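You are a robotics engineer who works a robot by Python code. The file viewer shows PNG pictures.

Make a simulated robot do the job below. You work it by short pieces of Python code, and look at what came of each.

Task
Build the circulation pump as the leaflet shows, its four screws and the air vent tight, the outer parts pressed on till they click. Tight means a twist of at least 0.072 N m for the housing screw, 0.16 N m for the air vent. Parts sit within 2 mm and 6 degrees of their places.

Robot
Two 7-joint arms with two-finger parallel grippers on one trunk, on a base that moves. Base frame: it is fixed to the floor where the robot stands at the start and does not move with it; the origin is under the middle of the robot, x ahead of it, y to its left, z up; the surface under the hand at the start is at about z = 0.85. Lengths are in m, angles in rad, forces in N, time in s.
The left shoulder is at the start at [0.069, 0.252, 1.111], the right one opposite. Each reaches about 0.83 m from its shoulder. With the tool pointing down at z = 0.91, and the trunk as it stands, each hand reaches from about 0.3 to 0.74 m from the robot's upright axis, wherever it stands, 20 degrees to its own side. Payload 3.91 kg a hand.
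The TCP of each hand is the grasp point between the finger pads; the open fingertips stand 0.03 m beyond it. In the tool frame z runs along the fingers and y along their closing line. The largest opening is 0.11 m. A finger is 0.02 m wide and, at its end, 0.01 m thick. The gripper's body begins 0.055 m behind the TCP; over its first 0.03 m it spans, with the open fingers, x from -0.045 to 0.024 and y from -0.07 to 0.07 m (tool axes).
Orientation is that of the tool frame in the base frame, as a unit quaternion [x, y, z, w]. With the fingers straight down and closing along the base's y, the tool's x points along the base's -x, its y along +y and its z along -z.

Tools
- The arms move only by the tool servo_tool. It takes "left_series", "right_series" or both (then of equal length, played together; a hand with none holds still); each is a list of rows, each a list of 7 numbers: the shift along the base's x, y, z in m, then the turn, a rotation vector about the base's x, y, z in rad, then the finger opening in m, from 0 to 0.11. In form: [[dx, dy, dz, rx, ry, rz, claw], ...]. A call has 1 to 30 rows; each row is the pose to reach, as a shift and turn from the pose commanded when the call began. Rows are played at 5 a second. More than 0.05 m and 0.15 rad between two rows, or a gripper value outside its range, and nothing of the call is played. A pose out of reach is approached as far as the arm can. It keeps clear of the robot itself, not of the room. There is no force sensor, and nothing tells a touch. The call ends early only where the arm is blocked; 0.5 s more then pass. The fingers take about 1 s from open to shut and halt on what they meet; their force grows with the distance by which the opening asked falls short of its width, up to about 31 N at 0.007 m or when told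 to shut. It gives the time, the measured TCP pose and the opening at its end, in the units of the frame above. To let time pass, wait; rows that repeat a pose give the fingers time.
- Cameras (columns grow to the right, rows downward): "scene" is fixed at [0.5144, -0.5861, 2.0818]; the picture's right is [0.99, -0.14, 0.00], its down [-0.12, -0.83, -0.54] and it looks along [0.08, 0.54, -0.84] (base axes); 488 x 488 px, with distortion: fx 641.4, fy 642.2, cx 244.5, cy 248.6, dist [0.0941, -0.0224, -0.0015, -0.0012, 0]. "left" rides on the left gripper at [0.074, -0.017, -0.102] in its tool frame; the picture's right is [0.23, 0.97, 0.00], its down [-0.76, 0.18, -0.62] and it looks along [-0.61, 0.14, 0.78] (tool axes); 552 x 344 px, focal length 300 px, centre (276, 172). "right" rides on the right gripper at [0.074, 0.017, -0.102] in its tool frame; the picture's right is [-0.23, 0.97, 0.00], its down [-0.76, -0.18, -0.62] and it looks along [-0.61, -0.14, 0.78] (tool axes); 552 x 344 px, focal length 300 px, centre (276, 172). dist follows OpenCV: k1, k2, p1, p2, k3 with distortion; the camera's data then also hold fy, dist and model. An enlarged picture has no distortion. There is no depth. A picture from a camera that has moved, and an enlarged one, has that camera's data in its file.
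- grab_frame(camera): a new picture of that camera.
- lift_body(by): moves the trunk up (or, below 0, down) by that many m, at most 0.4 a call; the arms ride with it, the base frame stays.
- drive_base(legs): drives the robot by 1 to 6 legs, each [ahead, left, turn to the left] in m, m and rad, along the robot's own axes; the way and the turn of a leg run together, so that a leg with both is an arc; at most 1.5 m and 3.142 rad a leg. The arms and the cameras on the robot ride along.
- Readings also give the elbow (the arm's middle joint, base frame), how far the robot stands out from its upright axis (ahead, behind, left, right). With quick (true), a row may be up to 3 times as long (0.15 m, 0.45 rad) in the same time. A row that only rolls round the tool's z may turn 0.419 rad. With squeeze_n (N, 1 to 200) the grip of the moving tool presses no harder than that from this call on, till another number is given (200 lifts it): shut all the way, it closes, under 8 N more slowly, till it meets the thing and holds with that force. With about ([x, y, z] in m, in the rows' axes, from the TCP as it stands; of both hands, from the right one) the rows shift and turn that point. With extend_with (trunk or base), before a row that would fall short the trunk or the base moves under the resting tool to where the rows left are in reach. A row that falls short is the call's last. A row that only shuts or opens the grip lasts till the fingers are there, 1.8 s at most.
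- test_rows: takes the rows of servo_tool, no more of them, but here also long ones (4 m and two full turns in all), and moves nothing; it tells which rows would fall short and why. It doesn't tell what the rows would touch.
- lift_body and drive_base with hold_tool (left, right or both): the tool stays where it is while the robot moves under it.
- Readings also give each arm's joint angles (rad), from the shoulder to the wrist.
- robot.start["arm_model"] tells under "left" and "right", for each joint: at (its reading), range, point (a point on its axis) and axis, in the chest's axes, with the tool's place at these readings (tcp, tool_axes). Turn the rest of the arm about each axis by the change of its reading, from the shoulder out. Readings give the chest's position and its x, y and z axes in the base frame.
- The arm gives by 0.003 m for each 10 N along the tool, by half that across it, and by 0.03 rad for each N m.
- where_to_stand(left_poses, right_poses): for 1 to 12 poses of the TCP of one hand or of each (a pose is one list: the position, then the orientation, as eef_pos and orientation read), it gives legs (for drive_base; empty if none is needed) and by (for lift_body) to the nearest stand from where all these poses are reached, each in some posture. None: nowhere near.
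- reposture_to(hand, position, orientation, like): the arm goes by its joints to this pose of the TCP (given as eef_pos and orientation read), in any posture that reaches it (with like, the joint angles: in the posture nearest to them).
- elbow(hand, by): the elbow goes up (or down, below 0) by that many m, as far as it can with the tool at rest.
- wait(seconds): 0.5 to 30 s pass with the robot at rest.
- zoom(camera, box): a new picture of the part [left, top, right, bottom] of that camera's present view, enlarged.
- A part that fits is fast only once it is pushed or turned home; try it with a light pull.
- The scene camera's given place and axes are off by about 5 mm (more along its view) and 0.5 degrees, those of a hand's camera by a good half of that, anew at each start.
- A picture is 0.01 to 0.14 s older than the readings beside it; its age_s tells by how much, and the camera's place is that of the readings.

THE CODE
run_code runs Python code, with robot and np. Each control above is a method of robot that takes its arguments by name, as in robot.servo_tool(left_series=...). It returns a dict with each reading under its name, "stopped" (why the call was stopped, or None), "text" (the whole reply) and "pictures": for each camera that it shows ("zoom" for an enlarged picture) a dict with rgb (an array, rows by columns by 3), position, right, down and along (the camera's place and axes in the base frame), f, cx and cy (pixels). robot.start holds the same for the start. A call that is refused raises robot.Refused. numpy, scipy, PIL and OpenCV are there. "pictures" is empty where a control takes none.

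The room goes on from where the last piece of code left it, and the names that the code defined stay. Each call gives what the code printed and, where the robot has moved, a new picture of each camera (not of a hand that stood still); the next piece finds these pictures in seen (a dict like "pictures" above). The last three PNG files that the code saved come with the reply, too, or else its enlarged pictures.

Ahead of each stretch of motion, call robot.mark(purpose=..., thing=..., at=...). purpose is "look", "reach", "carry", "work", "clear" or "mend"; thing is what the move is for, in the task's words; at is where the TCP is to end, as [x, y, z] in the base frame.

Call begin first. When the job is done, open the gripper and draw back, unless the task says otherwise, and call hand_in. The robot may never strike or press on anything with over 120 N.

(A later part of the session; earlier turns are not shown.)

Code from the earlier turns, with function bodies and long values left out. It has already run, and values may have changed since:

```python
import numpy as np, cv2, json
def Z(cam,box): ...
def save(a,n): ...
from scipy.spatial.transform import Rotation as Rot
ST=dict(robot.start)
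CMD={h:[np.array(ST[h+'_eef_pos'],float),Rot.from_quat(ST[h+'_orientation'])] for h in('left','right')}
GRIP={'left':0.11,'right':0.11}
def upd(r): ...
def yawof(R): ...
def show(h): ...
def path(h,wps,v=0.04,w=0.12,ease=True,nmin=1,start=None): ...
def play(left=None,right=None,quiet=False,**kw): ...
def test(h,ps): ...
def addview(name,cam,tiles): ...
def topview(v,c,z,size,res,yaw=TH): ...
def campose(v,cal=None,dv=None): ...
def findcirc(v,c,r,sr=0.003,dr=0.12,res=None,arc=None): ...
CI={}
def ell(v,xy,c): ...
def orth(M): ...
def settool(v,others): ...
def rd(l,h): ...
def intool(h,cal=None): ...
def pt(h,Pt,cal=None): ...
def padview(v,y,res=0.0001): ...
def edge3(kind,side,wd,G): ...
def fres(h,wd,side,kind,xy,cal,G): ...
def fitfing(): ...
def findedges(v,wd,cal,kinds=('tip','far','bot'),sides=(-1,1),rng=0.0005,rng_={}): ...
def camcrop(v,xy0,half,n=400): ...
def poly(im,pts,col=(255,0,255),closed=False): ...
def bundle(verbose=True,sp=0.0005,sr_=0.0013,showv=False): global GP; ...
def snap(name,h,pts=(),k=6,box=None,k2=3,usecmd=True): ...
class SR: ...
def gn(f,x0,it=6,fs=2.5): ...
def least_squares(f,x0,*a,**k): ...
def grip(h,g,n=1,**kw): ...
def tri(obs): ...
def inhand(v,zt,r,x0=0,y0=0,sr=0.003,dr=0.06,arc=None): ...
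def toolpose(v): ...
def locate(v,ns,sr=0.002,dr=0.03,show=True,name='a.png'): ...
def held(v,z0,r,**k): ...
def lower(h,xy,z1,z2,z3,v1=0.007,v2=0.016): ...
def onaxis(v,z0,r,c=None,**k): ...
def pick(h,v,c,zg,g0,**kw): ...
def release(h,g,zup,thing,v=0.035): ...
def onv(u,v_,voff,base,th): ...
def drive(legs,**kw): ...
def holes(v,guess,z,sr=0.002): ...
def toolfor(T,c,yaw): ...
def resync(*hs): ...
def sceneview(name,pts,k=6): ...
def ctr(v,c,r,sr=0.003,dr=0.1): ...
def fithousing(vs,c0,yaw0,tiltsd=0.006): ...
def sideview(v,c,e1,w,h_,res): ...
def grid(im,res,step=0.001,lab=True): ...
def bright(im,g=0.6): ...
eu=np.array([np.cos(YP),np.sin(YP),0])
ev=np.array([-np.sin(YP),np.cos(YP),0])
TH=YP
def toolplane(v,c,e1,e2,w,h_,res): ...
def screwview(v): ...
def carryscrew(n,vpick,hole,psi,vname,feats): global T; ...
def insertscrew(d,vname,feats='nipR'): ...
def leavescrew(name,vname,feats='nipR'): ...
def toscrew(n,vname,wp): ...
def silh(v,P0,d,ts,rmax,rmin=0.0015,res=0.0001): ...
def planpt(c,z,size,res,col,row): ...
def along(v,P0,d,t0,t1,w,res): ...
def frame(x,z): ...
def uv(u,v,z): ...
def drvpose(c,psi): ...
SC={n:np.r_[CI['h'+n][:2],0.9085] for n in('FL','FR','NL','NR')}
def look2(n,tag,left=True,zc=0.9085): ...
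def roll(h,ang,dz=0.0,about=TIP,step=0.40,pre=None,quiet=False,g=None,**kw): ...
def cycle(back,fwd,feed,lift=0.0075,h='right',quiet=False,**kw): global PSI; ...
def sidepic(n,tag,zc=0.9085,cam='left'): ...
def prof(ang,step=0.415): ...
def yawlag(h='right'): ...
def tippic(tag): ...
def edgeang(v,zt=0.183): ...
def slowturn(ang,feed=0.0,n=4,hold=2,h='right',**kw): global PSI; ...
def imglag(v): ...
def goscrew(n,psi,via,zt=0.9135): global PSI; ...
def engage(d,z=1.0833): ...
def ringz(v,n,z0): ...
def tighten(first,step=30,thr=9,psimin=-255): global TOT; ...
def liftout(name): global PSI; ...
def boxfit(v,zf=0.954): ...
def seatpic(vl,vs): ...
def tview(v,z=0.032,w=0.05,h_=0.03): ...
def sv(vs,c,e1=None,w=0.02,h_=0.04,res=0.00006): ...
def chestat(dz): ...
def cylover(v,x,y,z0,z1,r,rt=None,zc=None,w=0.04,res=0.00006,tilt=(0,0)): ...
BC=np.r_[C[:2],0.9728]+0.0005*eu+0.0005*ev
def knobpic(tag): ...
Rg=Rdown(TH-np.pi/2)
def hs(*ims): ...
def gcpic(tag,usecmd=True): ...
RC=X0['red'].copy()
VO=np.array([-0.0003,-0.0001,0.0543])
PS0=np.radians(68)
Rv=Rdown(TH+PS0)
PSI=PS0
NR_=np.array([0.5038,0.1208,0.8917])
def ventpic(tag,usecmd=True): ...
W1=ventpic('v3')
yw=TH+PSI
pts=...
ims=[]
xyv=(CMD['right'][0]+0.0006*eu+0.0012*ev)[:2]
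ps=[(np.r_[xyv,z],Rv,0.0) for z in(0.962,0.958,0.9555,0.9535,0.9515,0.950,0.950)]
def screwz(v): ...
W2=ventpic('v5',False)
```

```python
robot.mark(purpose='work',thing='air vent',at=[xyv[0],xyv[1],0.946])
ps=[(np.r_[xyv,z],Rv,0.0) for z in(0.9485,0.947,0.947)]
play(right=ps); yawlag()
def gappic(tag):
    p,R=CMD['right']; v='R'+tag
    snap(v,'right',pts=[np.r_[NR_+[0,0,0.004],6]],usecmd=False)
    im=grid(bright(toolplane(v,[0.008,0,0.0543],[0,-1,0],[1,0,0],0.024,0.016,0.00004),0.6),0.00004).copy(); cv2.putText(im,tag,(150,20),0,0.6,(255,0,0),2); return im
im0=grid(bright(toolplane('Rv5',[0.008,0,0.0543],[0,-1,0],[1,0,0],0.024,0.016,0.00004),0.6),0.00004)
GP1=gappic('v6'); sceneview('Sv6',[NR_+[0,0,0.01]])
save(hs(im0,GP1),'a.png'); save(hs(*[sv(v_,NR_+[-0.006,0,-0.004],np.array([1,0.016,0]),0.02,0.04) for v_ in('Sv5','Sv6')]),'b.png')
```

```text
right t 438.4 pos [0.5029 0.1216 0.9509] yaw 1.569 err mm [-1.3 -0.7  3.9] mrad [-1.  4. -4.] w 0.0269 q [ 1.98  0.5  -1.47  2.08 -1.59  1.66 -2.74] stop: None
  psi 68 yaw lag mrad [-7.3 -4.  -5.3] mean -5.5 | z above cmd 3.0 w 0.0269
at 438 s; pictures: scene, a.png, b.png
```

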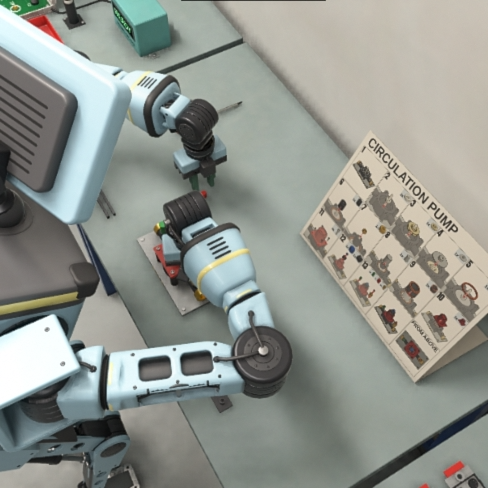

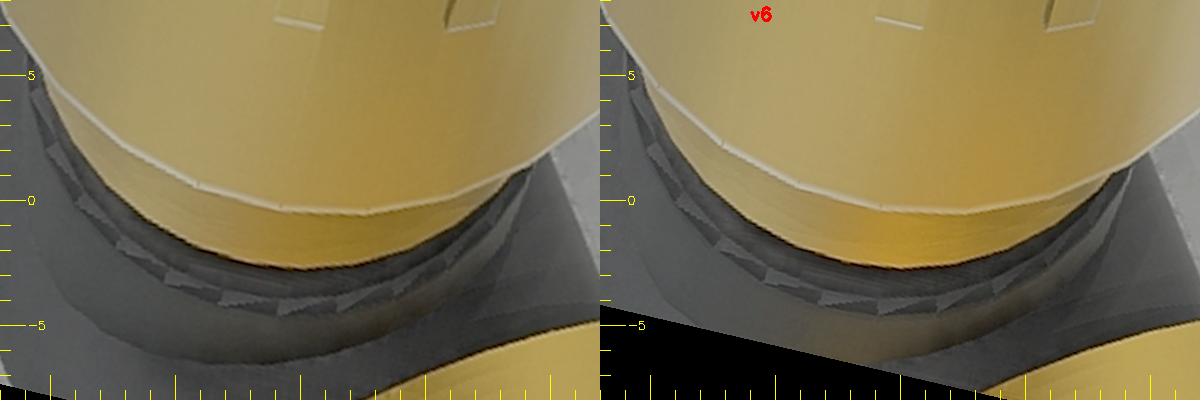

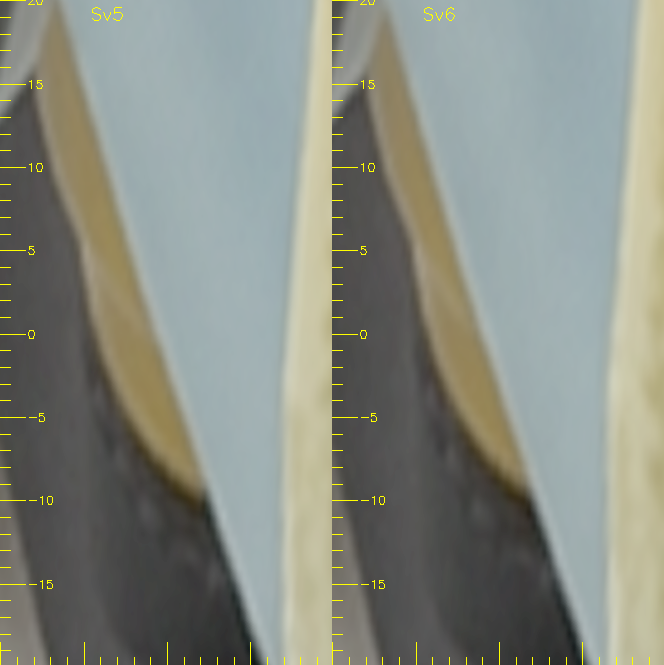

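```python
def vturn(ang,feed):
    global PSI,VT
    p,R=CMD['right']; a=R.apply(VO); fr=list(prof(ang))+[1]
    r=upd(robot.servo_tool(right_series=[[0,0,float(-feed*f),0,0,float(-ang*f),0.0] for f in fr],about=list(map(float,a))))
    Rz=Rot.from_euler('z',-ang); CMD['right']=[p+a-Rz.apply(a)-[0,0,feed],Rz*R]; PSI-=ang; VT+=ang; GRIP['right']=0.0
    if r['stopped']: print('STOPPED',r['text'])
VT=0.0
vturn(np.radians(318),0.0003); show('right'); yawlag()
GP2=gappic('v7'); sceneview('Sv7',[NR_+[0,0,0.01]]); snap('Rv7b','right',pts=[np.r_[CMD['right'][0]-[0,0,0.02],3.5]]); inhand('Rv7b',0.012,0.01205,x0=-0.0003,sr=0.0015,dr=0.03)
save(hs(GP1,GP2),'a.png'); save(hs(*[sv(v_,NR_+[-0.006,0,-0.004],np.array([1,0.016,0]),0.02,0.04) for v_ in('Sv6','Sv7')]),'b.png')
```

```text
right t 441.6 pos [0.5041 0.1199 0.9494] yaw 2.310 err mm [-0.3 -2.4  2.7] mrad [-3. -1.  4.] w 0.0269 q [ 1.93  0.49 -1.42  2.08 -1.61  1.71  2.8 ] stop: None
  psi -250 yaw lag mrad [-0.7  3.6  1. ] mean 1.3 | z above cmd 2.6 w 0.0269
in hand Rv7b z 12.0 [-0.16 -0.45 11.81] share 0.75 rms 0.05
at 442 s; pictures: scene, right, a.png, b.png
```

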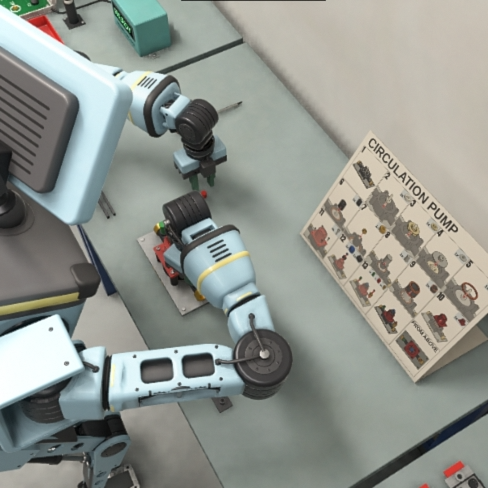

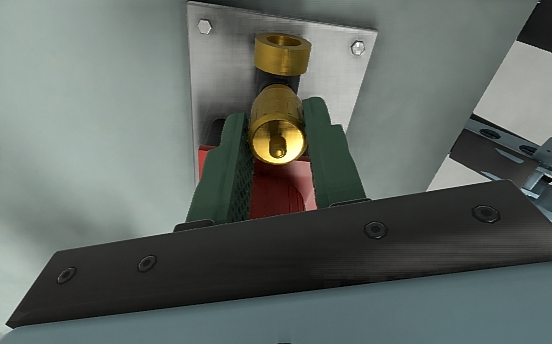

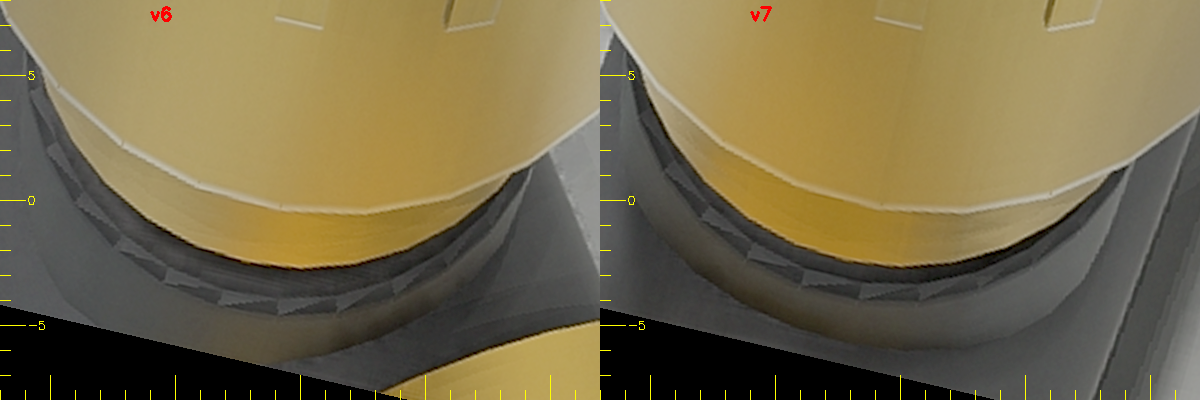

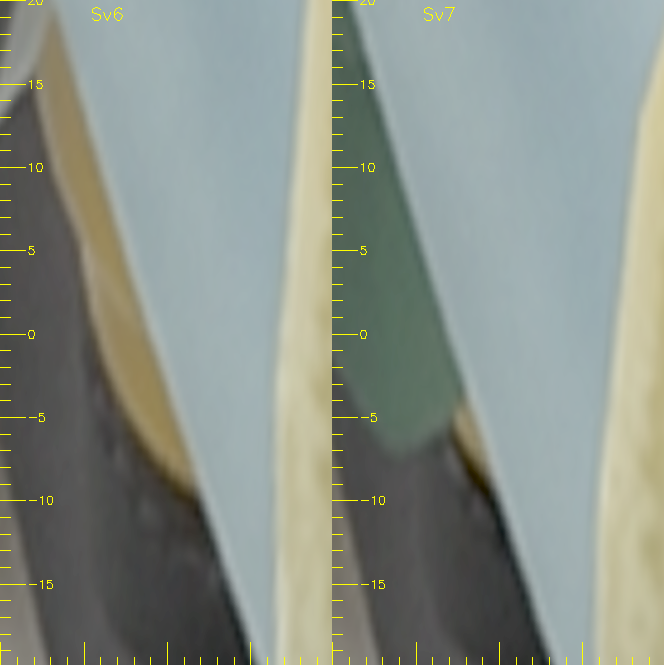

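```python
def vback(ang,dz=0.0,dxy=(0,0),close=True):
    global PSI
    p,R=CMD['right']; a=R.apply(VO); d=[float(dxy[0]),float(dxy[1]),float(dz)]
    rows=[d+[0,0,0,0.036],d+[0,0,0,0.036]]+[d+[0,0,float(ang*f),0.036] for f in prof(ang)]
    rows+=[d+[0,0,float(ang),0.0 if close else 0.036]]
    r=upd(robot.servo_tool(right_series=rows,about=list(map(float,a))))
    Rz=Rot.from_euler('z',ang); CMD['right']=[p+a-Rz.apply(a)+d,Rz*R]; PSI+=ang; GRIP['right']=rows[-1][-1]
    if r['stopped']: print('STOPPED',r['text'])
vback(np.radians(318),0.0024,close=False); show('right')
snap('Rv8','right',pts=[np.r_[CMD['right'][0]-[0,0,0.02],3.5]]); f=inhand('Rv8',0.012,0.01205,x0=-0.0003,sr=0.002,dr=0.03)
GP3=gappic('v8b'); save(hs(cylover('Rv8',f['t'][0],f['t'][1],0.012,0.042,0.0138,f['t'][2],w=0.06,res=0.00015),GP3),'a.png')
```

```text
right t 445.2 pos [0.5041 0.1211 0.9477] yaw 1.576 err mm [-0.1 -1.2 -1.4] mrad [-1.  1.  3.] w 0.0357 q [ 1.98  0.5  -1.47  2.08 -1.59  1.66 -2.75] stop: None
in hand Rv8 z 12.0 [-0.06  0.5  12.04] share 0.57 rms 0.04
at 445 s; pictures: scene, right, a.png
```

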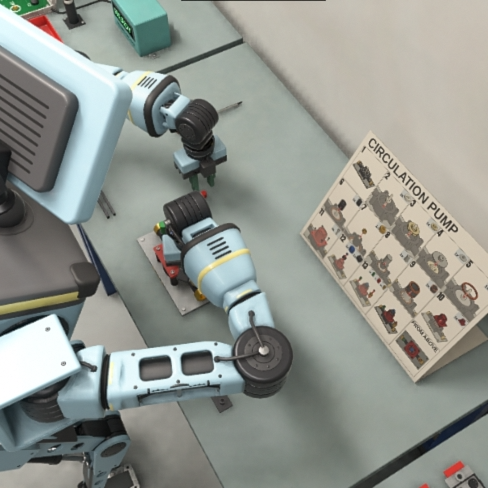

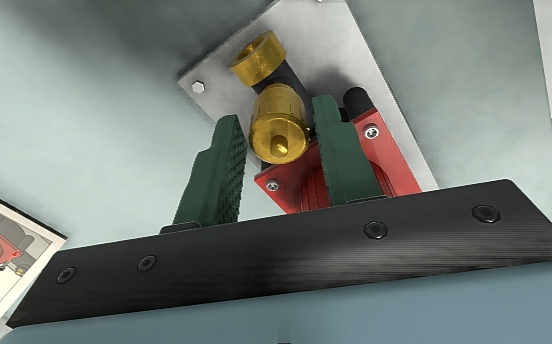

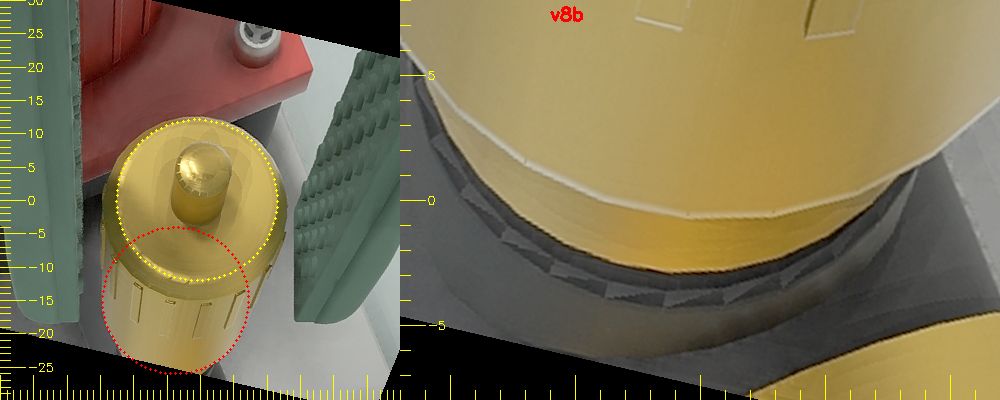

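```python
p,R=CMD['right']; p=p+R.apply([0.0001,0.0003,0])
play(right=[(p,R,0.0)],quiet=True)
vturn(np.radians(318),0.0018); show('right'); yawlag()
GP4=gappic('v9'); save(hs(GP2,GP4),'a.png'); print(np.degrees(VT))
```

```text
right t 449.0 pos [0.5023 0.1215 0.9466] yaw 2.303 err mm [-1.8 -0.7 -0.7] mrad [-1.  3. -4.] w 0.0266 q [ 1.92  0.5  -1.42  2.09 -1.62  1.7   2.81] stop: None
  psi -250 yaw lag mrad [-5.9 -3.5 -3.5] mean -4.3 | z above cmd -0.3 w 0.0266
636.0
at 449 s; pictures: scene, right, a.png
```

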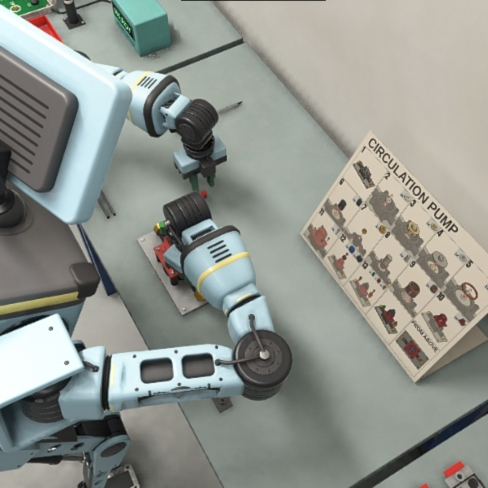

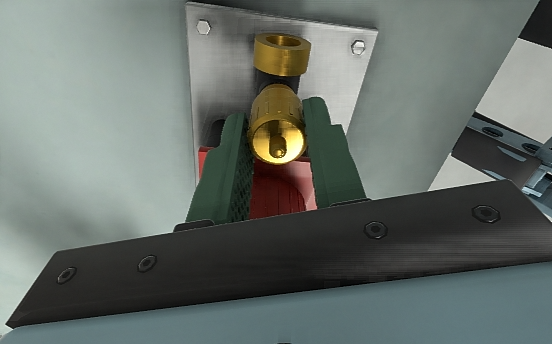

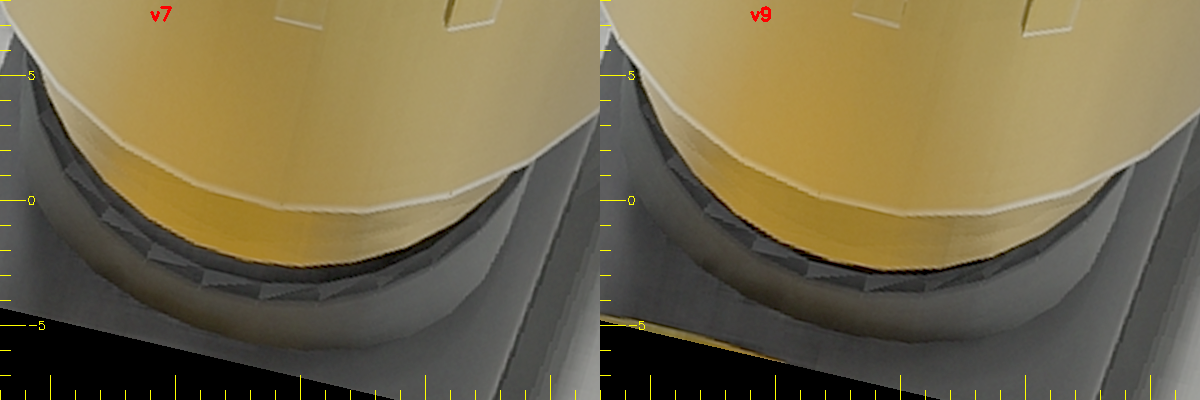

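```python
vback(np.radians(318),0.0,close=True)
vturn(np.radians(228),0.0014); print(round(np.degrees(VT)),end=''); L=yawlag(); ims=[gappic('v10')]
for i in range(2):
    if L>8: break
    vturn(np.radians(45),0.00017); print(round(np.degrees(VT)),end=''); L=yawlag()
ims.append(gappic('v11')); save(hs(GP4,*ims),'a.png'); show('right')
```

```text
864  psi -160 yaw lag mrad [-10.5  -8.   -8.8] mean -9.1 | z above cmd 0.8 w 0.0267
909  psi -205 yaw lag mrad [-3.7 -0.2 -2.8] mean -2.2 | z above cmd 0.4 w 0.0267
954  psi -250 yaw lag mrad [-9.9 -5.3 -7.4] mean -7.5 | z above cmd -0.1 w 0.0267
right t 458.1 pos [0.5034 0.1208 0.9455] yaw 2.301 err mm [-0.7 -1.4 -0.1] mrad [-7. -1. -5.] w 0.0267 q [ 1.92  0.49 -1.42  2.08 -1.63  1.71  2.81] stop: None
at 458 s; pictures: scene, a.png
```

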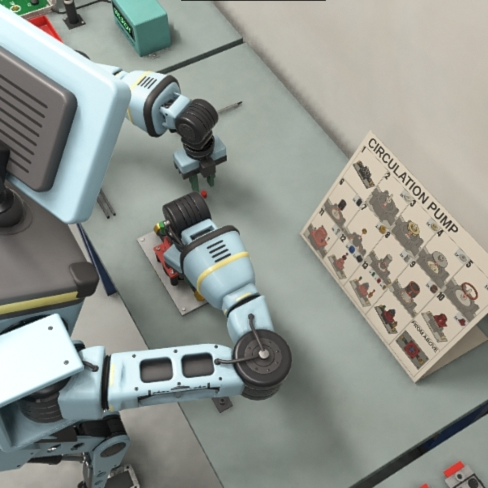

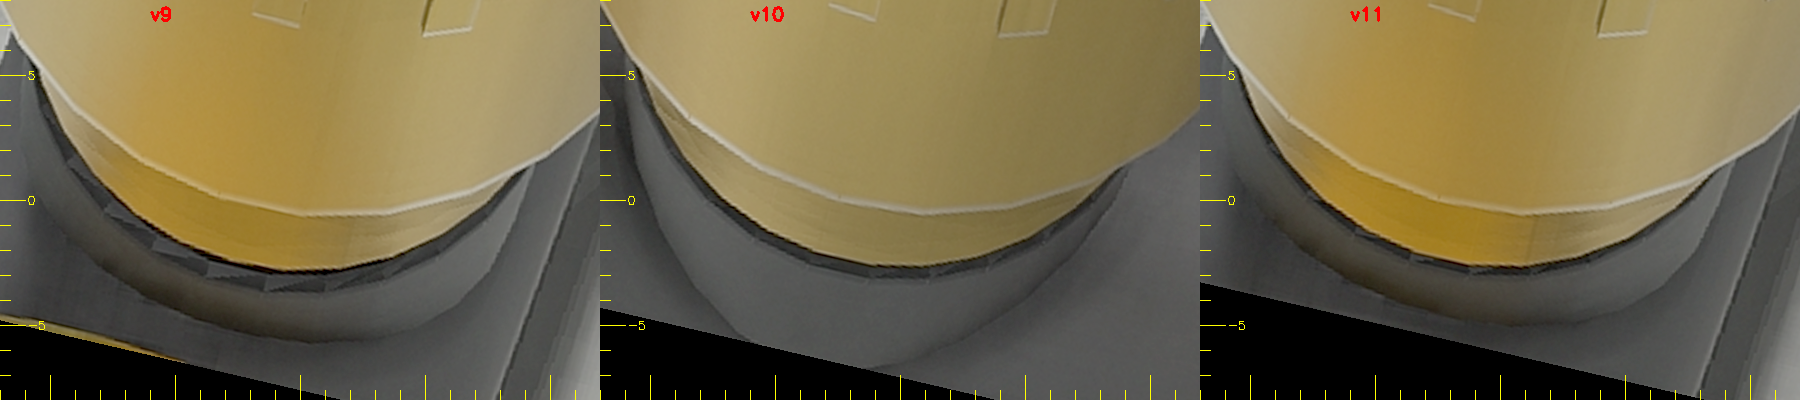

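```python
vback(np.radians(230),0.0,close=True); ims=[]
vturn(np.radians(45),0.0004); print(round(np.degrees(VT)),end=''); L=yawlag(); ims.append(gappic('v12'))
for i in range(8):
    if L>9 or np.degrees(PSI)<-228 or ST['stopped']: break
    vturn(np.radians(30 if L<2 else 15),0.0001); print(round(np.degrees(VT)),end=''); L=yawlag(); ims.append(gappic('v13%d'%i))
save(hs(*([ims[0]]+ims[-2:])),'a.png'); show('right')
```

```text
999  psi -65 yaw lag mrad [-2.1 -1.2 -2.1] mean -1.8 | z above cmd -0.6 w 0.0267
1029  psi -95 yaw lag mrad [ 0.3  0.1 -0.6] mean -0.1 | z above cmd -0.8 w 0.0267
1059  psi -125 yaw lag mrad [4.3 6.1 7.2] mean 5.9 | z above cmd -1.2 w 0.0267
1074  psi -140 yaw lag mrad [9.8 9.2 9.6] mean 9.5 | z above cmd -1.0 w 0.0271
right t 465.3 pos [0.5037 0.1198 0.9436] yaw -2.048 err mm [-0.5 -3.  -1.3] mrad [-2. -1.  9.] w 0.0271 q [ 1.96  0.5  -1.45  2.09 -1.61  1.68  0.88] stop: None
at 465 s; pictures: scene, right, a.png
```

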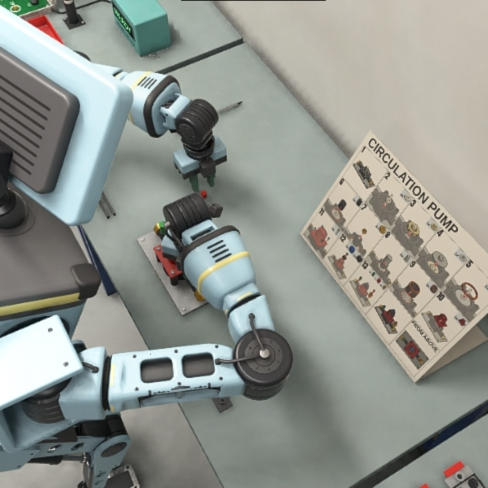

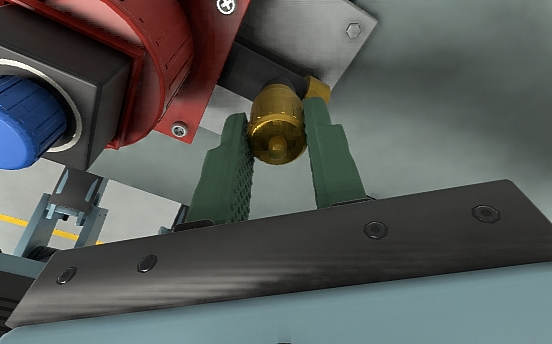

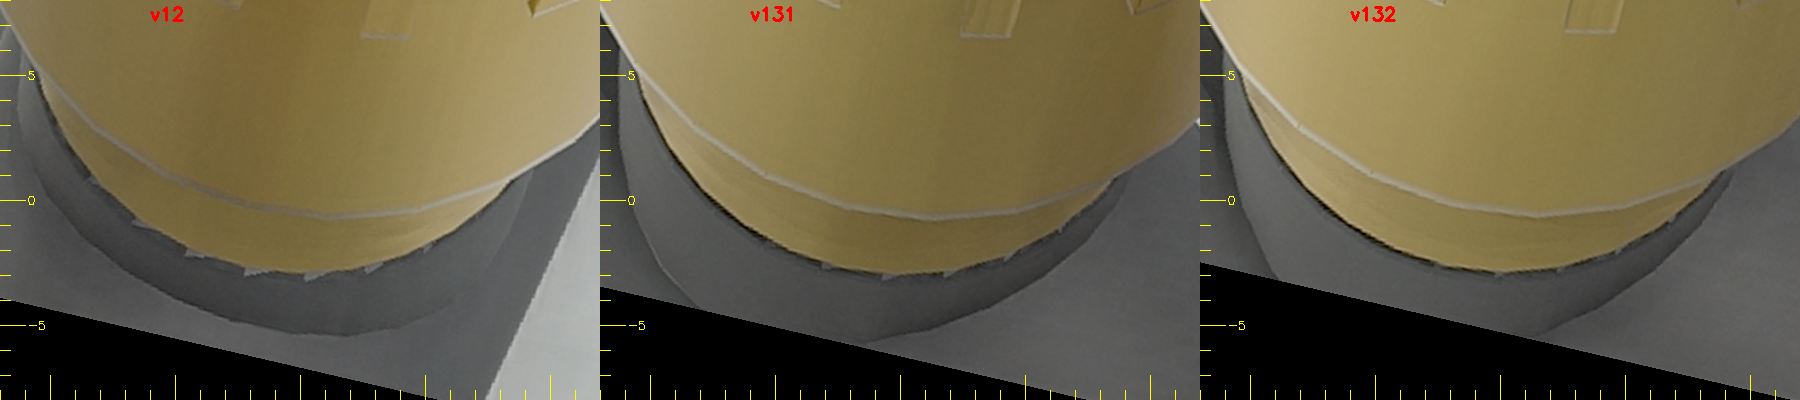

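```python
vturn(np.radians(12),0.00005); print(round(np.degrees(VT)),end=''); L=yawlag(); show('right')
ims.append(gappic('v14')); save(hs(*ims[-3:]),'a.png')
```

```text
1086  psi -152 yaw lag mrad [5.7 2.8 6.4] mean 5.0 | z above cmd -1.0 w 0.0269
right t 466.0 pos [0.5041 0.1211 0.9441] yaw -2.264 err mm [-0.2 -1.6 -0.7] mrad [-2. -1.  3.] w 0.0269 q [ 1.95  0.5  -1.44  2.08 -1.61  1.68  1.09] stop: None
at 466 s; pictures: scene, right, a.png
```

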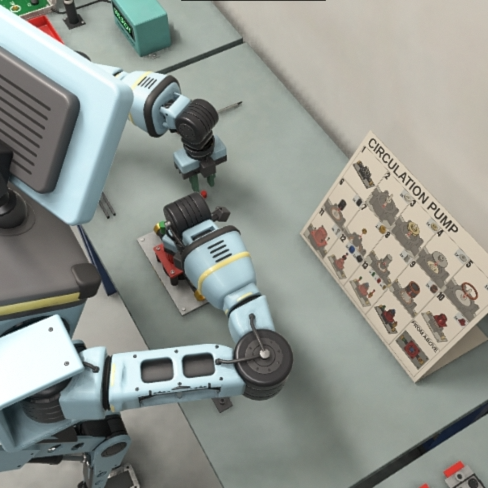

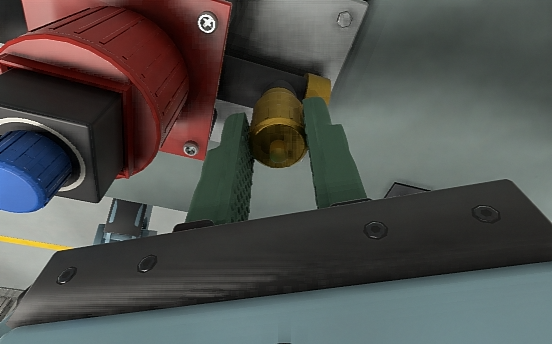

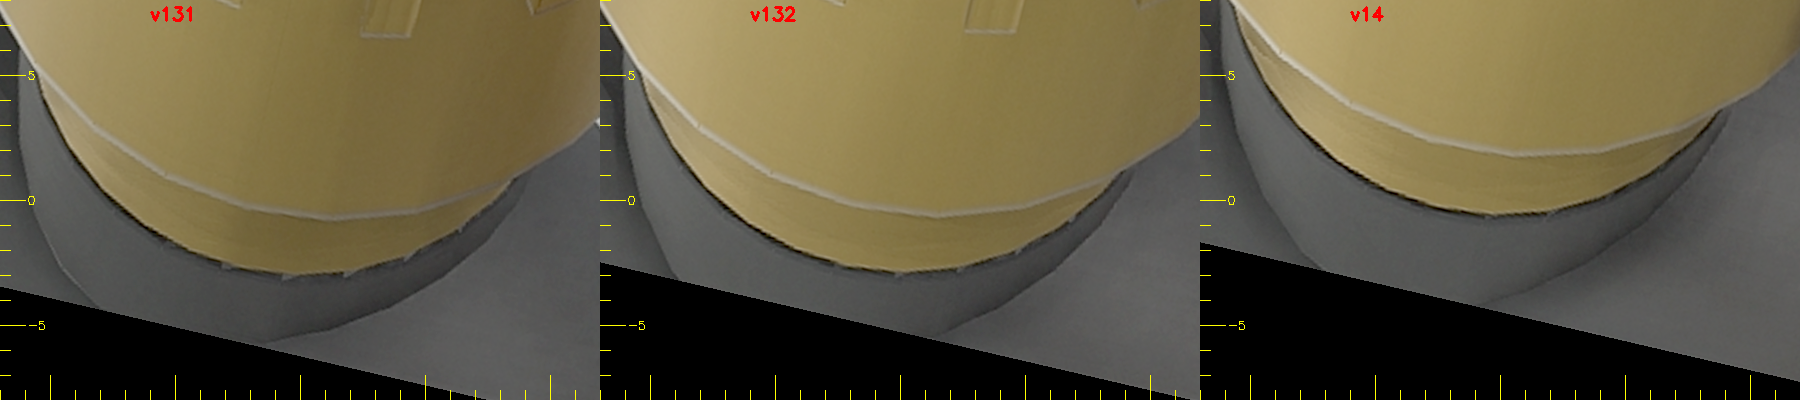

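```python
def mos(tag):
    tiles=[Z('right',b) for b in([170,0,262,57],[150,115,242,172],[298,0,390,57],[180,45,272,102],[20,110,112,167],[230,85,330,147])]
    addview(tag,'right',tiles); settool(tag,[CMD['right']]); return tiles
T1=mos('Rq1'); yawlag()
p,R=CMD['right']; robot.mark(purpose='clear',thing='air vent',at=list(p+[0,0,0.04]))
play(right=[(p,R,0.036),(p,R,0.036)]); yawlag()
T2=mos('Rq2')
# matched points between the two sets of tiles, as unit rays in the camera's axes
def rays(t,xy):
    d=np.c_[(xy[:,0]-t['cx'])/t['f'],(xy[:,1]-t['cy'])/t['f'],np.ones(len(xy))]; return d
print([(t['cx'],t['cy'],t['f']) for t in T1])
save(np.vstack([np.hstack([cv2.resize(t['rgb'],(300,187)) for t in T]) for T in(T1,T2)]),'a.png')
```

```text
psi -152 yaw lag mrad [5.7 2.8 6.4] mean 5.0 | z above cmd -1.0 w 0.0269
right t 466.7 pos [0.5043 0.1211 0.9442] yaw -2.271 err mm [ 0.  -1.6 -0.6] mrad [ 0.  0. -4.] w 0.0359 q [ 1.95  0.5  -1.44  2.08 -1.61  1.68  1.1 ] stop: None
  psi -152 yaw lag mrad [-5.7 -4.3 -2.7] mean -4.2 | z above cmd -0.6 w 0.0359
[(636.0, 1032.0, 1801.9), (756.0, 343.0, 1801.9), (-132.0, 1032.0, 1801.9), (576.0, 763.0, 1801.9), (1536.0, 373.0, 1801.9), (253.9, 481.1, 1657.7)]
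at 467 s; pictures: scene, right, a.png
```

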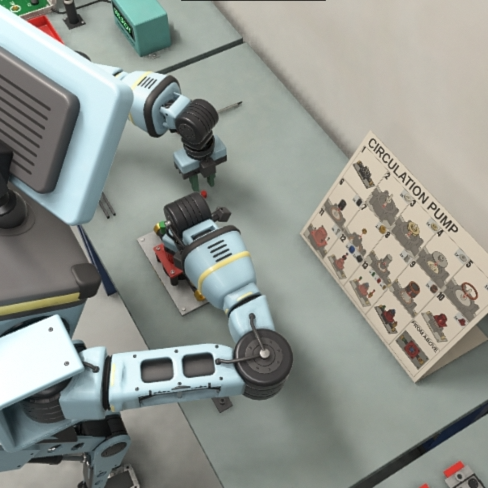

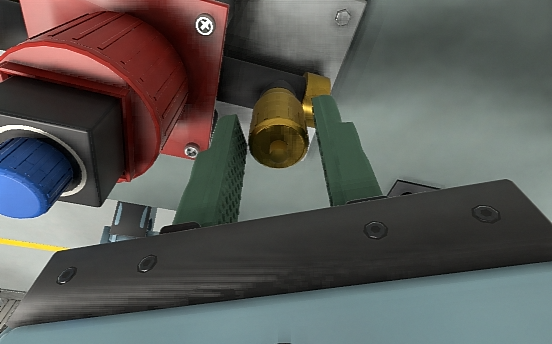

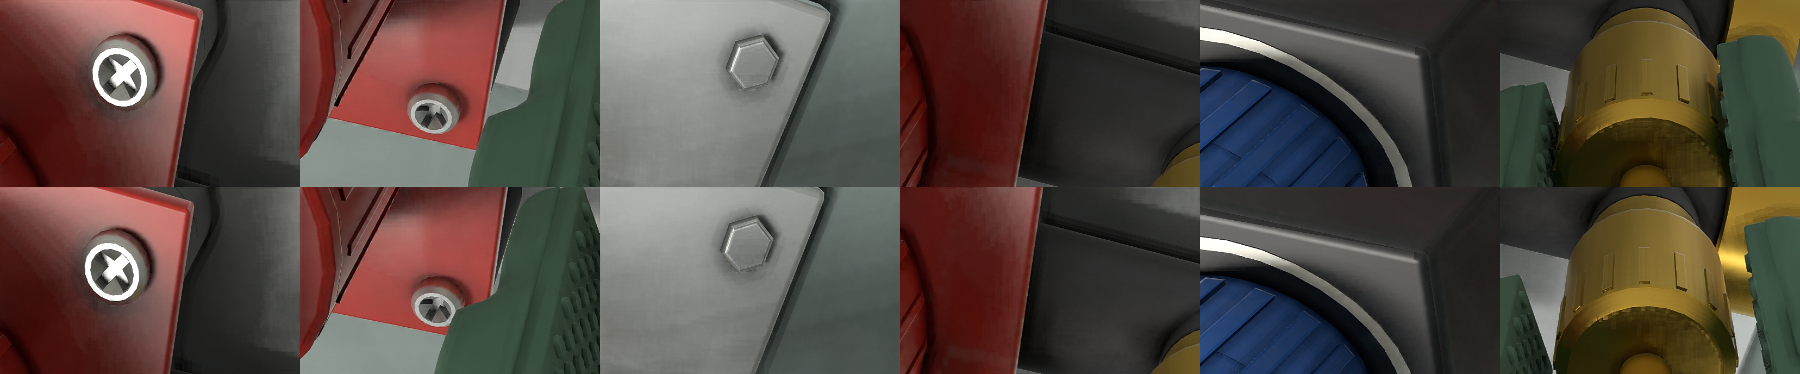

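```python
feats=[(np.r_[SC['FR'][:2],0.9045],0.006),(np.r_[SC['NR'][:2],0.9045],0.0042),(CI['bFR'][:3],0.007),(np.r_[NR_[:2],0.930],0.006),(BC+0.0166*eu-0.0166*ev+0.003*ev-0.003*eu,0.006)]
o,M=campose('Rq1'); D=[]; ims=[]
for c,h_ in feats:
    A1=topview('Rq1',c,c[2],2*h_,0.00004).astype(np.float32); A2=topview('Rq2',c,c[2],2*h_,0.00004).astype(np.float32)
    g1=cv2.GaussianBlur(np.sqrt(A1.mean(-1)),(0,0),1.5); g2=cv2.GaussianBlur(np.sqrt(A2.mean(-1)),(0,0),1.5)
    n=g1.shape[0]; m=n//6; res_=cv2.matchTemplate(g2,g1[m:-m,m:-m],cv2.TM_CCOEFF_NORMED); j,i=np.unravel_index(res_.argmax(),res_.shape)
    du,dv2=-(j-m)*0.00004,-(i-m)*0.00004; print(c.round(4),'shift u,v mm',round(du*1000,2),round(dv2*1000,2),round(res_.max(),2)); D.append((c,du*eu+dv2*ev,res_.max()))
    ims.append(np.vstack([cv2.resize(bright(A1,0.7),(250,250)),cv2.resize(bright(A2,0.7),(250,250))]))
save(np.hstack(ims),'a.png')
pt_=CMD['right'][0]
def ff(x):
    out=[x[3:5]/0.002*0.00004]
    for c,d,q in D[:3]+D[4:]:
        Rr=Rot.from_rotvec(x[3:]); c2=Rr.inv().apply(c-pt_-x[:3])+pt_; hit=o+(c2-o)*(c[2]-o[2])/(c2[2]-o[2]); out.append((hit-c-d)[:2])
    return np.concatenate(out)
s=least_squares(ff,np.zeros(6),x_scale=1e-3); print('hand moved mm, mrad',(s.x*1000).round(2),(s.fun*1000).round(2))
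```

```text
[0.5197 0.1738 0.9045] shift u,v mm -1.08 0.84 0.99
[0.4549 0.1474 0.9045] shift u,v mm -1.28 -0.44 0.98
[0.5569 0.1144 0.8599] shift u,v mm 0.4 1.0 0.98
[0.5038 0.1208 0.93  ] shift u,v mm -0.32 -0.04 0.98
[0.492  0.1862 0.9728] shift u,v mm -2.0 0.52 0.98
hand moved mm, mrad [  0.21   0.07  -0.46  -3.74   0.75 -18.24] [-0.07  0.02 -0.    0.    0.01 -0.02 -0.01 -0.01  0.    0.02]
at 467 s; pictures: a.png
```

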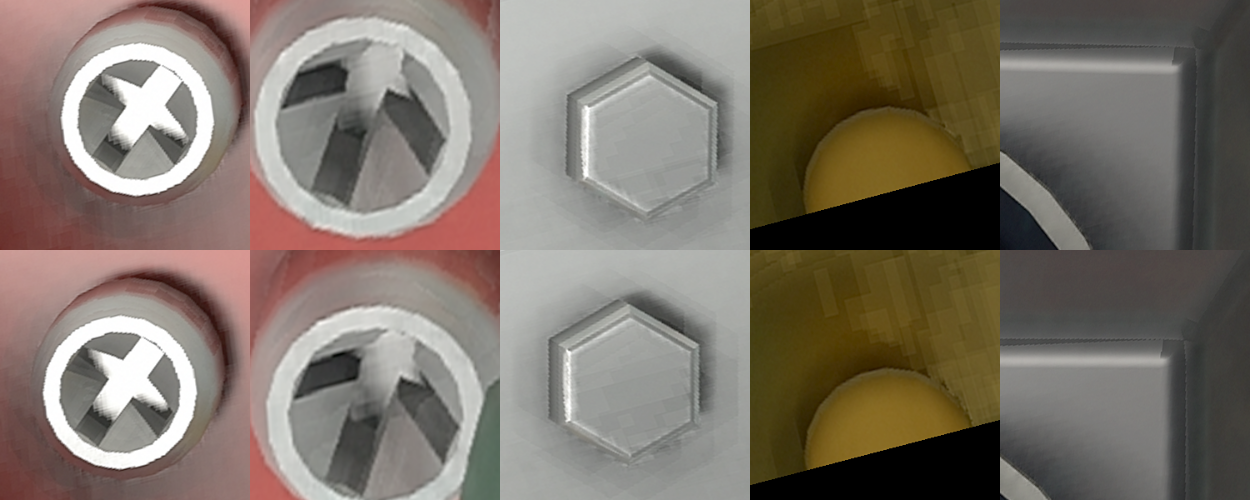

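```python
snap('Lrc','left',pts=[np.r_[RC-[0,0,0.004],6]]); sceneview('Src',[RC])
ims=[grid(bright(topview(v_,RC,0.8624,0.036,0.00006,yaw=TH-np.pi/2),0.7),0.00006) for v_ in('Lrc','Src')]
save(hs(*ims),'a.png')
```

```text
at 467 s; pictures: a.png
```

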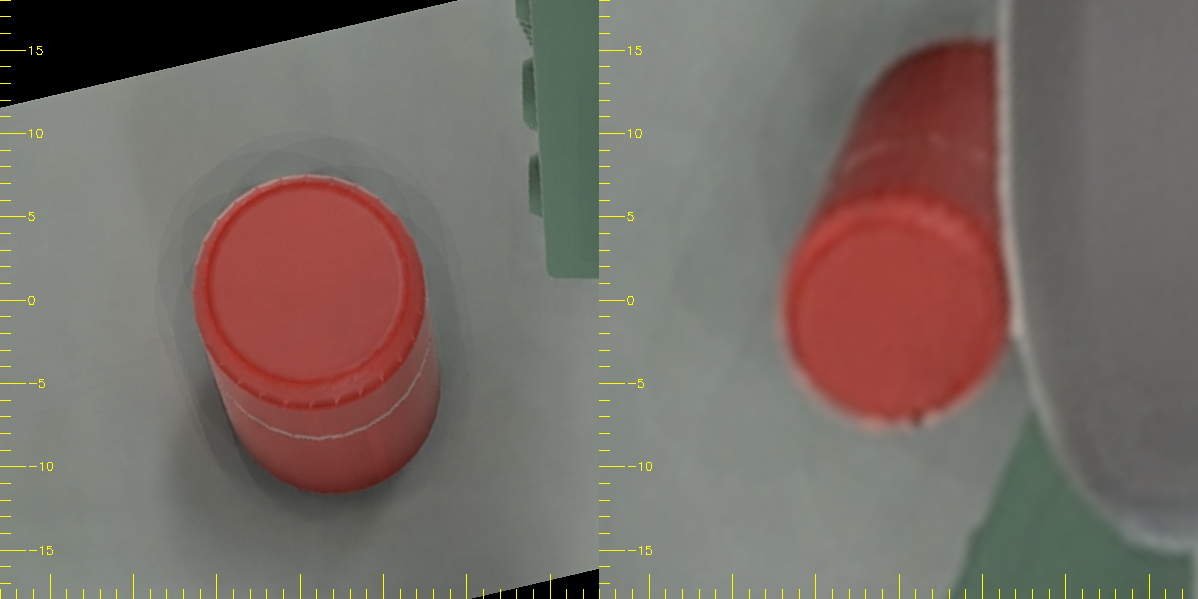

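```python
f=findcirc('Lrc',np.r_[RC[:2],0.864],0.0058,0.001,0.04); print(f['c'],f['r'],f['share']); rc=f['c'].copy()
e=toolpose('Lrc')[0]-CMD['left'][0]; print(e)
p,R=CMD['right']; PARK=uv(0.50,-0.30,1.02)
psR=path('right',[(p+[0,0,0.042],),(p+[0,0,0.06]-0.04*ev,),(PARK,)],v=0.03)
psL=path('left',[(np.r_[rc[:2]-e[:2],0.8815],None,0.026)],v=0.012,nmin=6)
psL=[(CMD['left'][0],CMD['left'][1],GRIP['left'])]*max(0,len(psR)-len(psL))+psL
print(test('right',psR),test('left',psL))
robot.mark(purpose='reach',thing='red cap',at=[rc[0],rc[1],0.8815])
play(left=psL,right=psR)
p,R=CMD['left']; play(left=[(p,R,0.0)])
snap('Lrc2','left',pts=[np.r_[rc-[0,0,0.005],5]])
f=inhand('Lrc2',0.0175,0.0058,sr=0.002,dr=0.05)
sceneview('Sv20',[NR_+[0,0,0.03]])
save(hs(cylover('Lrc2',f['t'][0],f['t'][1],0.0175,0.0324,0.0069,f['t'][2],w=0.04),sv('Sv20',NR_+[0,0,0.025],np.array([1,0.016,0]),0.04,0.1,0.00015)),'a.png')
```

```text
[0.54411928 0.38325632 0.864     ] 0.00585464529017927 0.625
[ 3.36963901e-05 -2.11358377e-04 -1.89785121e-04]
every row is in reach every row is in reach
left t 469.4 pos [0.5446 0.3844 0.8811] yaw -1.182 err mm [ 0.5  0.9 -0.4] mrad [6. 1. 2.] w 0.0264 q [ 1.87  0.55 -1.49  1.62  1.41 -1.57 -0.51] stop: None
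right t 469.4 pos [ 0.5763 -0.0887  1.0188] yaw -2.268 err mm [ 0.1  0.7 -1.2] mrad [ 5. -2. -2.] w 0.0359 q [ 2.01  1.19 -1.24  2.24 -1.4   1.8   0.59] stop: None
left t 469.9 pos [0.5447 0.3844 0.881 ] yaw -1.182 err mm [ 0.6  0.9 -0.5] mrad [6. 1. 2.] w 0.0132 q [ 1.87  0.55 -1.49  1.62  1.41 -1.57 -0.51] stop: None
in hand Lrc2 z 17.5 [0.   0.18 6.04] share 0.59 rms 0.03
at 470 s; pictures: scene, right, left, a.png
```

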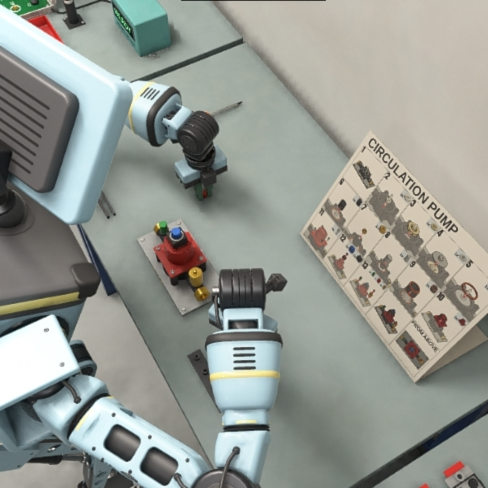

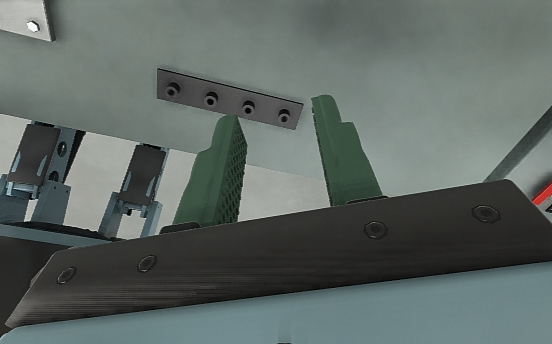

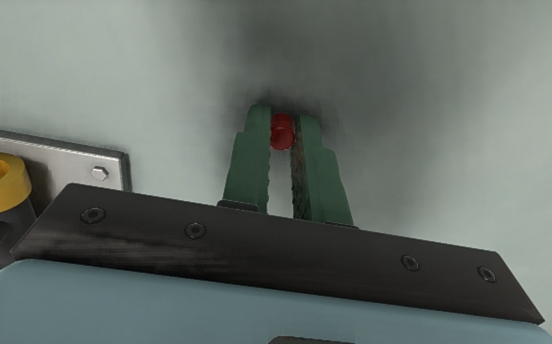

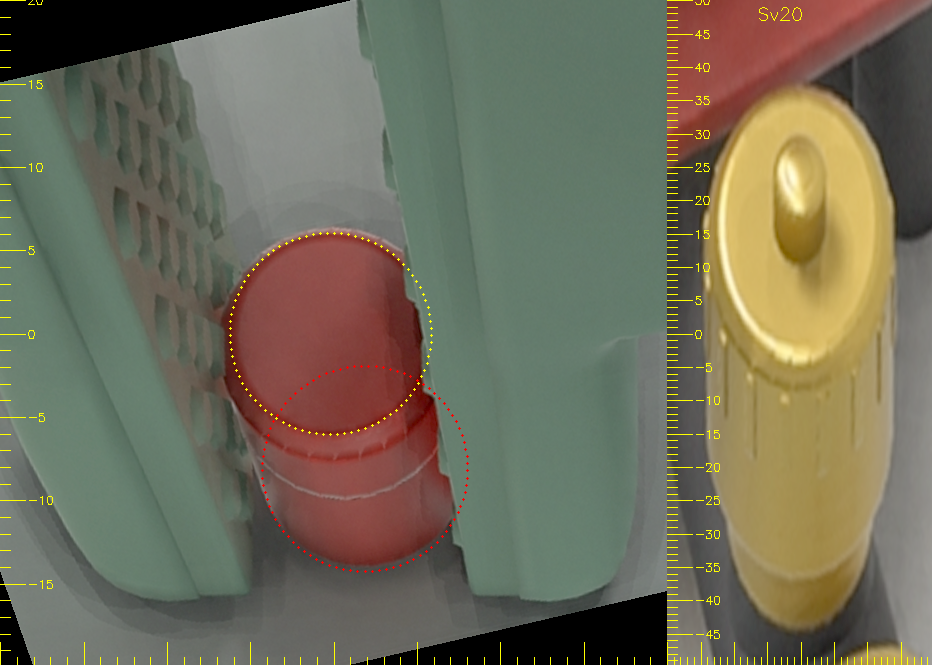

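```python
RO_=np.array([-0.00015,0.0002,0.0321]); VTP=np.r_[NR_[:2],0.9336]
tgt=np.r_[VTP[:2],0.953]-Rg.apply(RO_)-np.array([0.0003,0.0,0.0])
robot.mark(purpose='carry',thing='red cap',at=[tgt[0],tgt[1],0.966])
p=CMD['left'][0]
ps=path('left',[(p+[0,0,0.02]-0.003*ev,),(uv(0.635,0.09,0.945),),(uv(0.595,-0.01,0.988),),(uv(0.555,-0.062,0.992),),(uv(0.525,-0.076,0.990),),(tgt,Rg)],v=0.026); ps.append(ps[-1])
print(len(ps),test('left',ps)); play(left=ps)
def rcpic(tag,usecmd=True):
    snap('L'+tag,'left',pts=[np.r_[VTP+[0,0,0.003],5],np.r_[CMD['left'][0]-[0,0,0.022],5]],usecmd=usecmd); sceneview('S'+tag,[VTP])
    inhand('L'+tag,0.0175,0.00604,sr=0.001,dr=0.03)
    p,R=toolpose('L'+tag); kb=p+R.apply(RO_)
    print('tool-cmd',((p-CMD['left'][0])*1000).round(1),((R*Rg.inv()).as_rotvec()*1000).round(1),'cap bottom z',kb[2].round(4),'cap-nip u,v',round((kb-VTP)@eu*1000,2),round((kb-VTP)@ev*1000,2))
    f=findcirc('L'+tag,VTP,0.01205,0.002,0.02)
    if f: print('vent top-nip u,v',round((f['c']-VTP)@eu*1000,2),round((f['c']-VTP)@ev*1000,2),'r',round(f['r']*1000,2),f['share'])
    a=grid(bright(topview('L'+tag,VTP,VTP[2],0.036,0.00006,yaw=TH-np.pi/2),0.7),0.00006)
    return hs(a,sv('S'+tag,VTP+[0,0,0.006],np.array([1,0.016,0]),0.036,0.0501,0.000083))
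H1=rcpic('rc3'); save(H1,'a.png')
```

```text
15 every row is in reach
left t 473.2 pos [0.5033 0.1206 0.9828] yaw -1.181 err mm [ 0.  -0.3 -2.3] mrad [7. 3. 3.] w 0.0132 q [ 2.04  0.   -1.43  1.68  1.58 -1.72  0.1 ] stop: None
in hand Lrc3 z 17.5 [-0.    0.18  6.03] share 0.58 rms 0.03
tool-cmd [ 0.1  0.  -0.6] [3.  1.4 1.8] cap bottom z 0.9524 cap-nip u,v -0.16 0.2
vent top-nip u,v -0.47 -0.53 r 12.01 0.46875
at 473 s; pictures: scene, left, a.png
```

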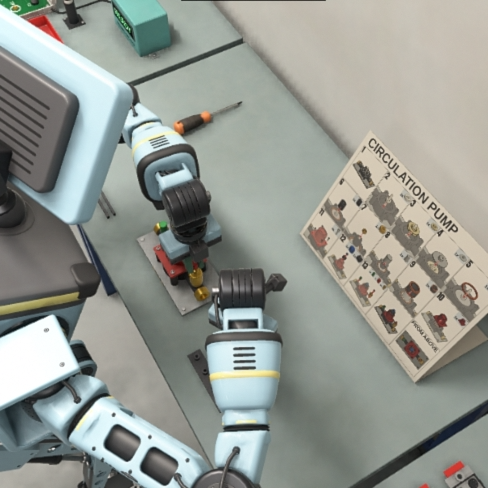

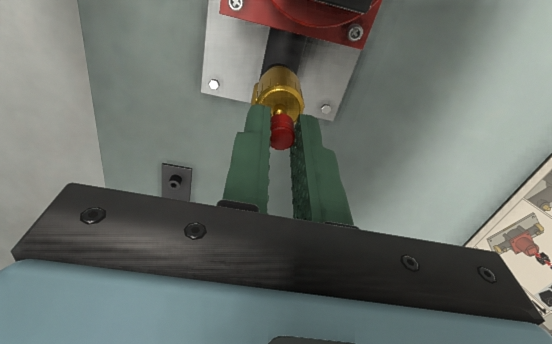

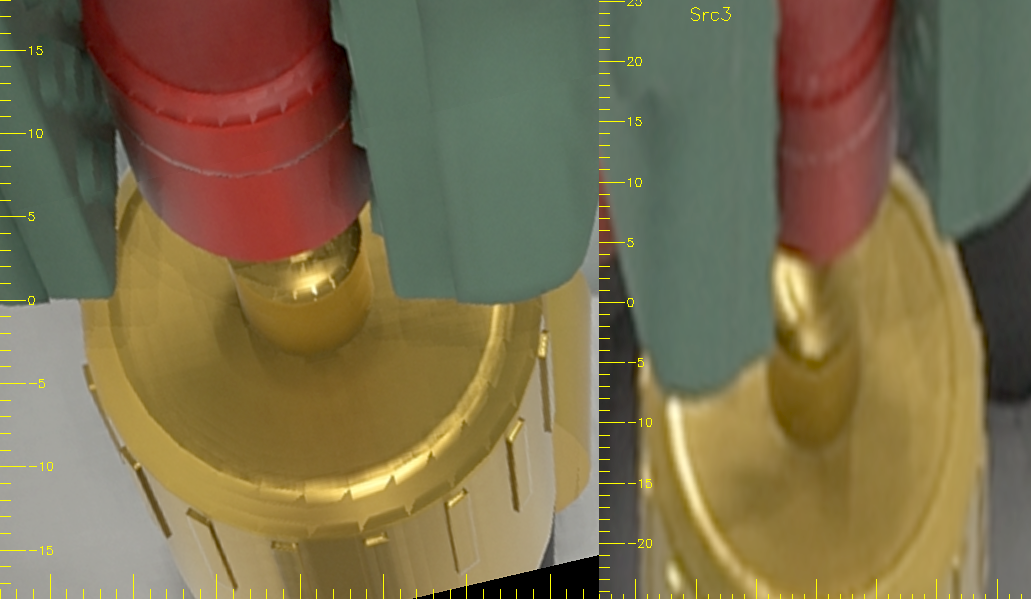

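```python
xy=(CMD['left'][0]-0.0003*eu-0.00055*ev)[:2]
ps=[(np.r_[xy,z],Rg,0.0) for z in(0.9805,0.9762,0.9735,0.971,0.9685,0.9668,0.9668)]
play(left=ps); yawlag('left')
H2=rcpic('rc4',False); save(H2,'b.png')
```

```text
left t 474.6 pos [0.5042 0.12   0.9658] yaw -1.179 err mm [ 1.  -0.2 -1. ] mrad [8. 2. 5.] w 0.0132 q [ 2.01  0.01 -1.45  1.68  1.54 -1.7   0.1 ] stop: None
  psi -152 yaw lag mrad [4.9 4.9 3.6] mean 4.5 | z above cmd -1.0 w 0.0132
in hand Lrc4 z 17.5 [-0.04  0.64  6.  ] share 0.30 rms 0.04
tool-cmd [ 0.3 -0.2 -1.6] [8.2 2.  4.9] cap bottom z 0.9331 cap-nip u,v -0.3 -0.46
vent top-nip u,v -0.63 0.69 r 12.05 0.34375
at 475 s; pictures: scene, left, b.png
```

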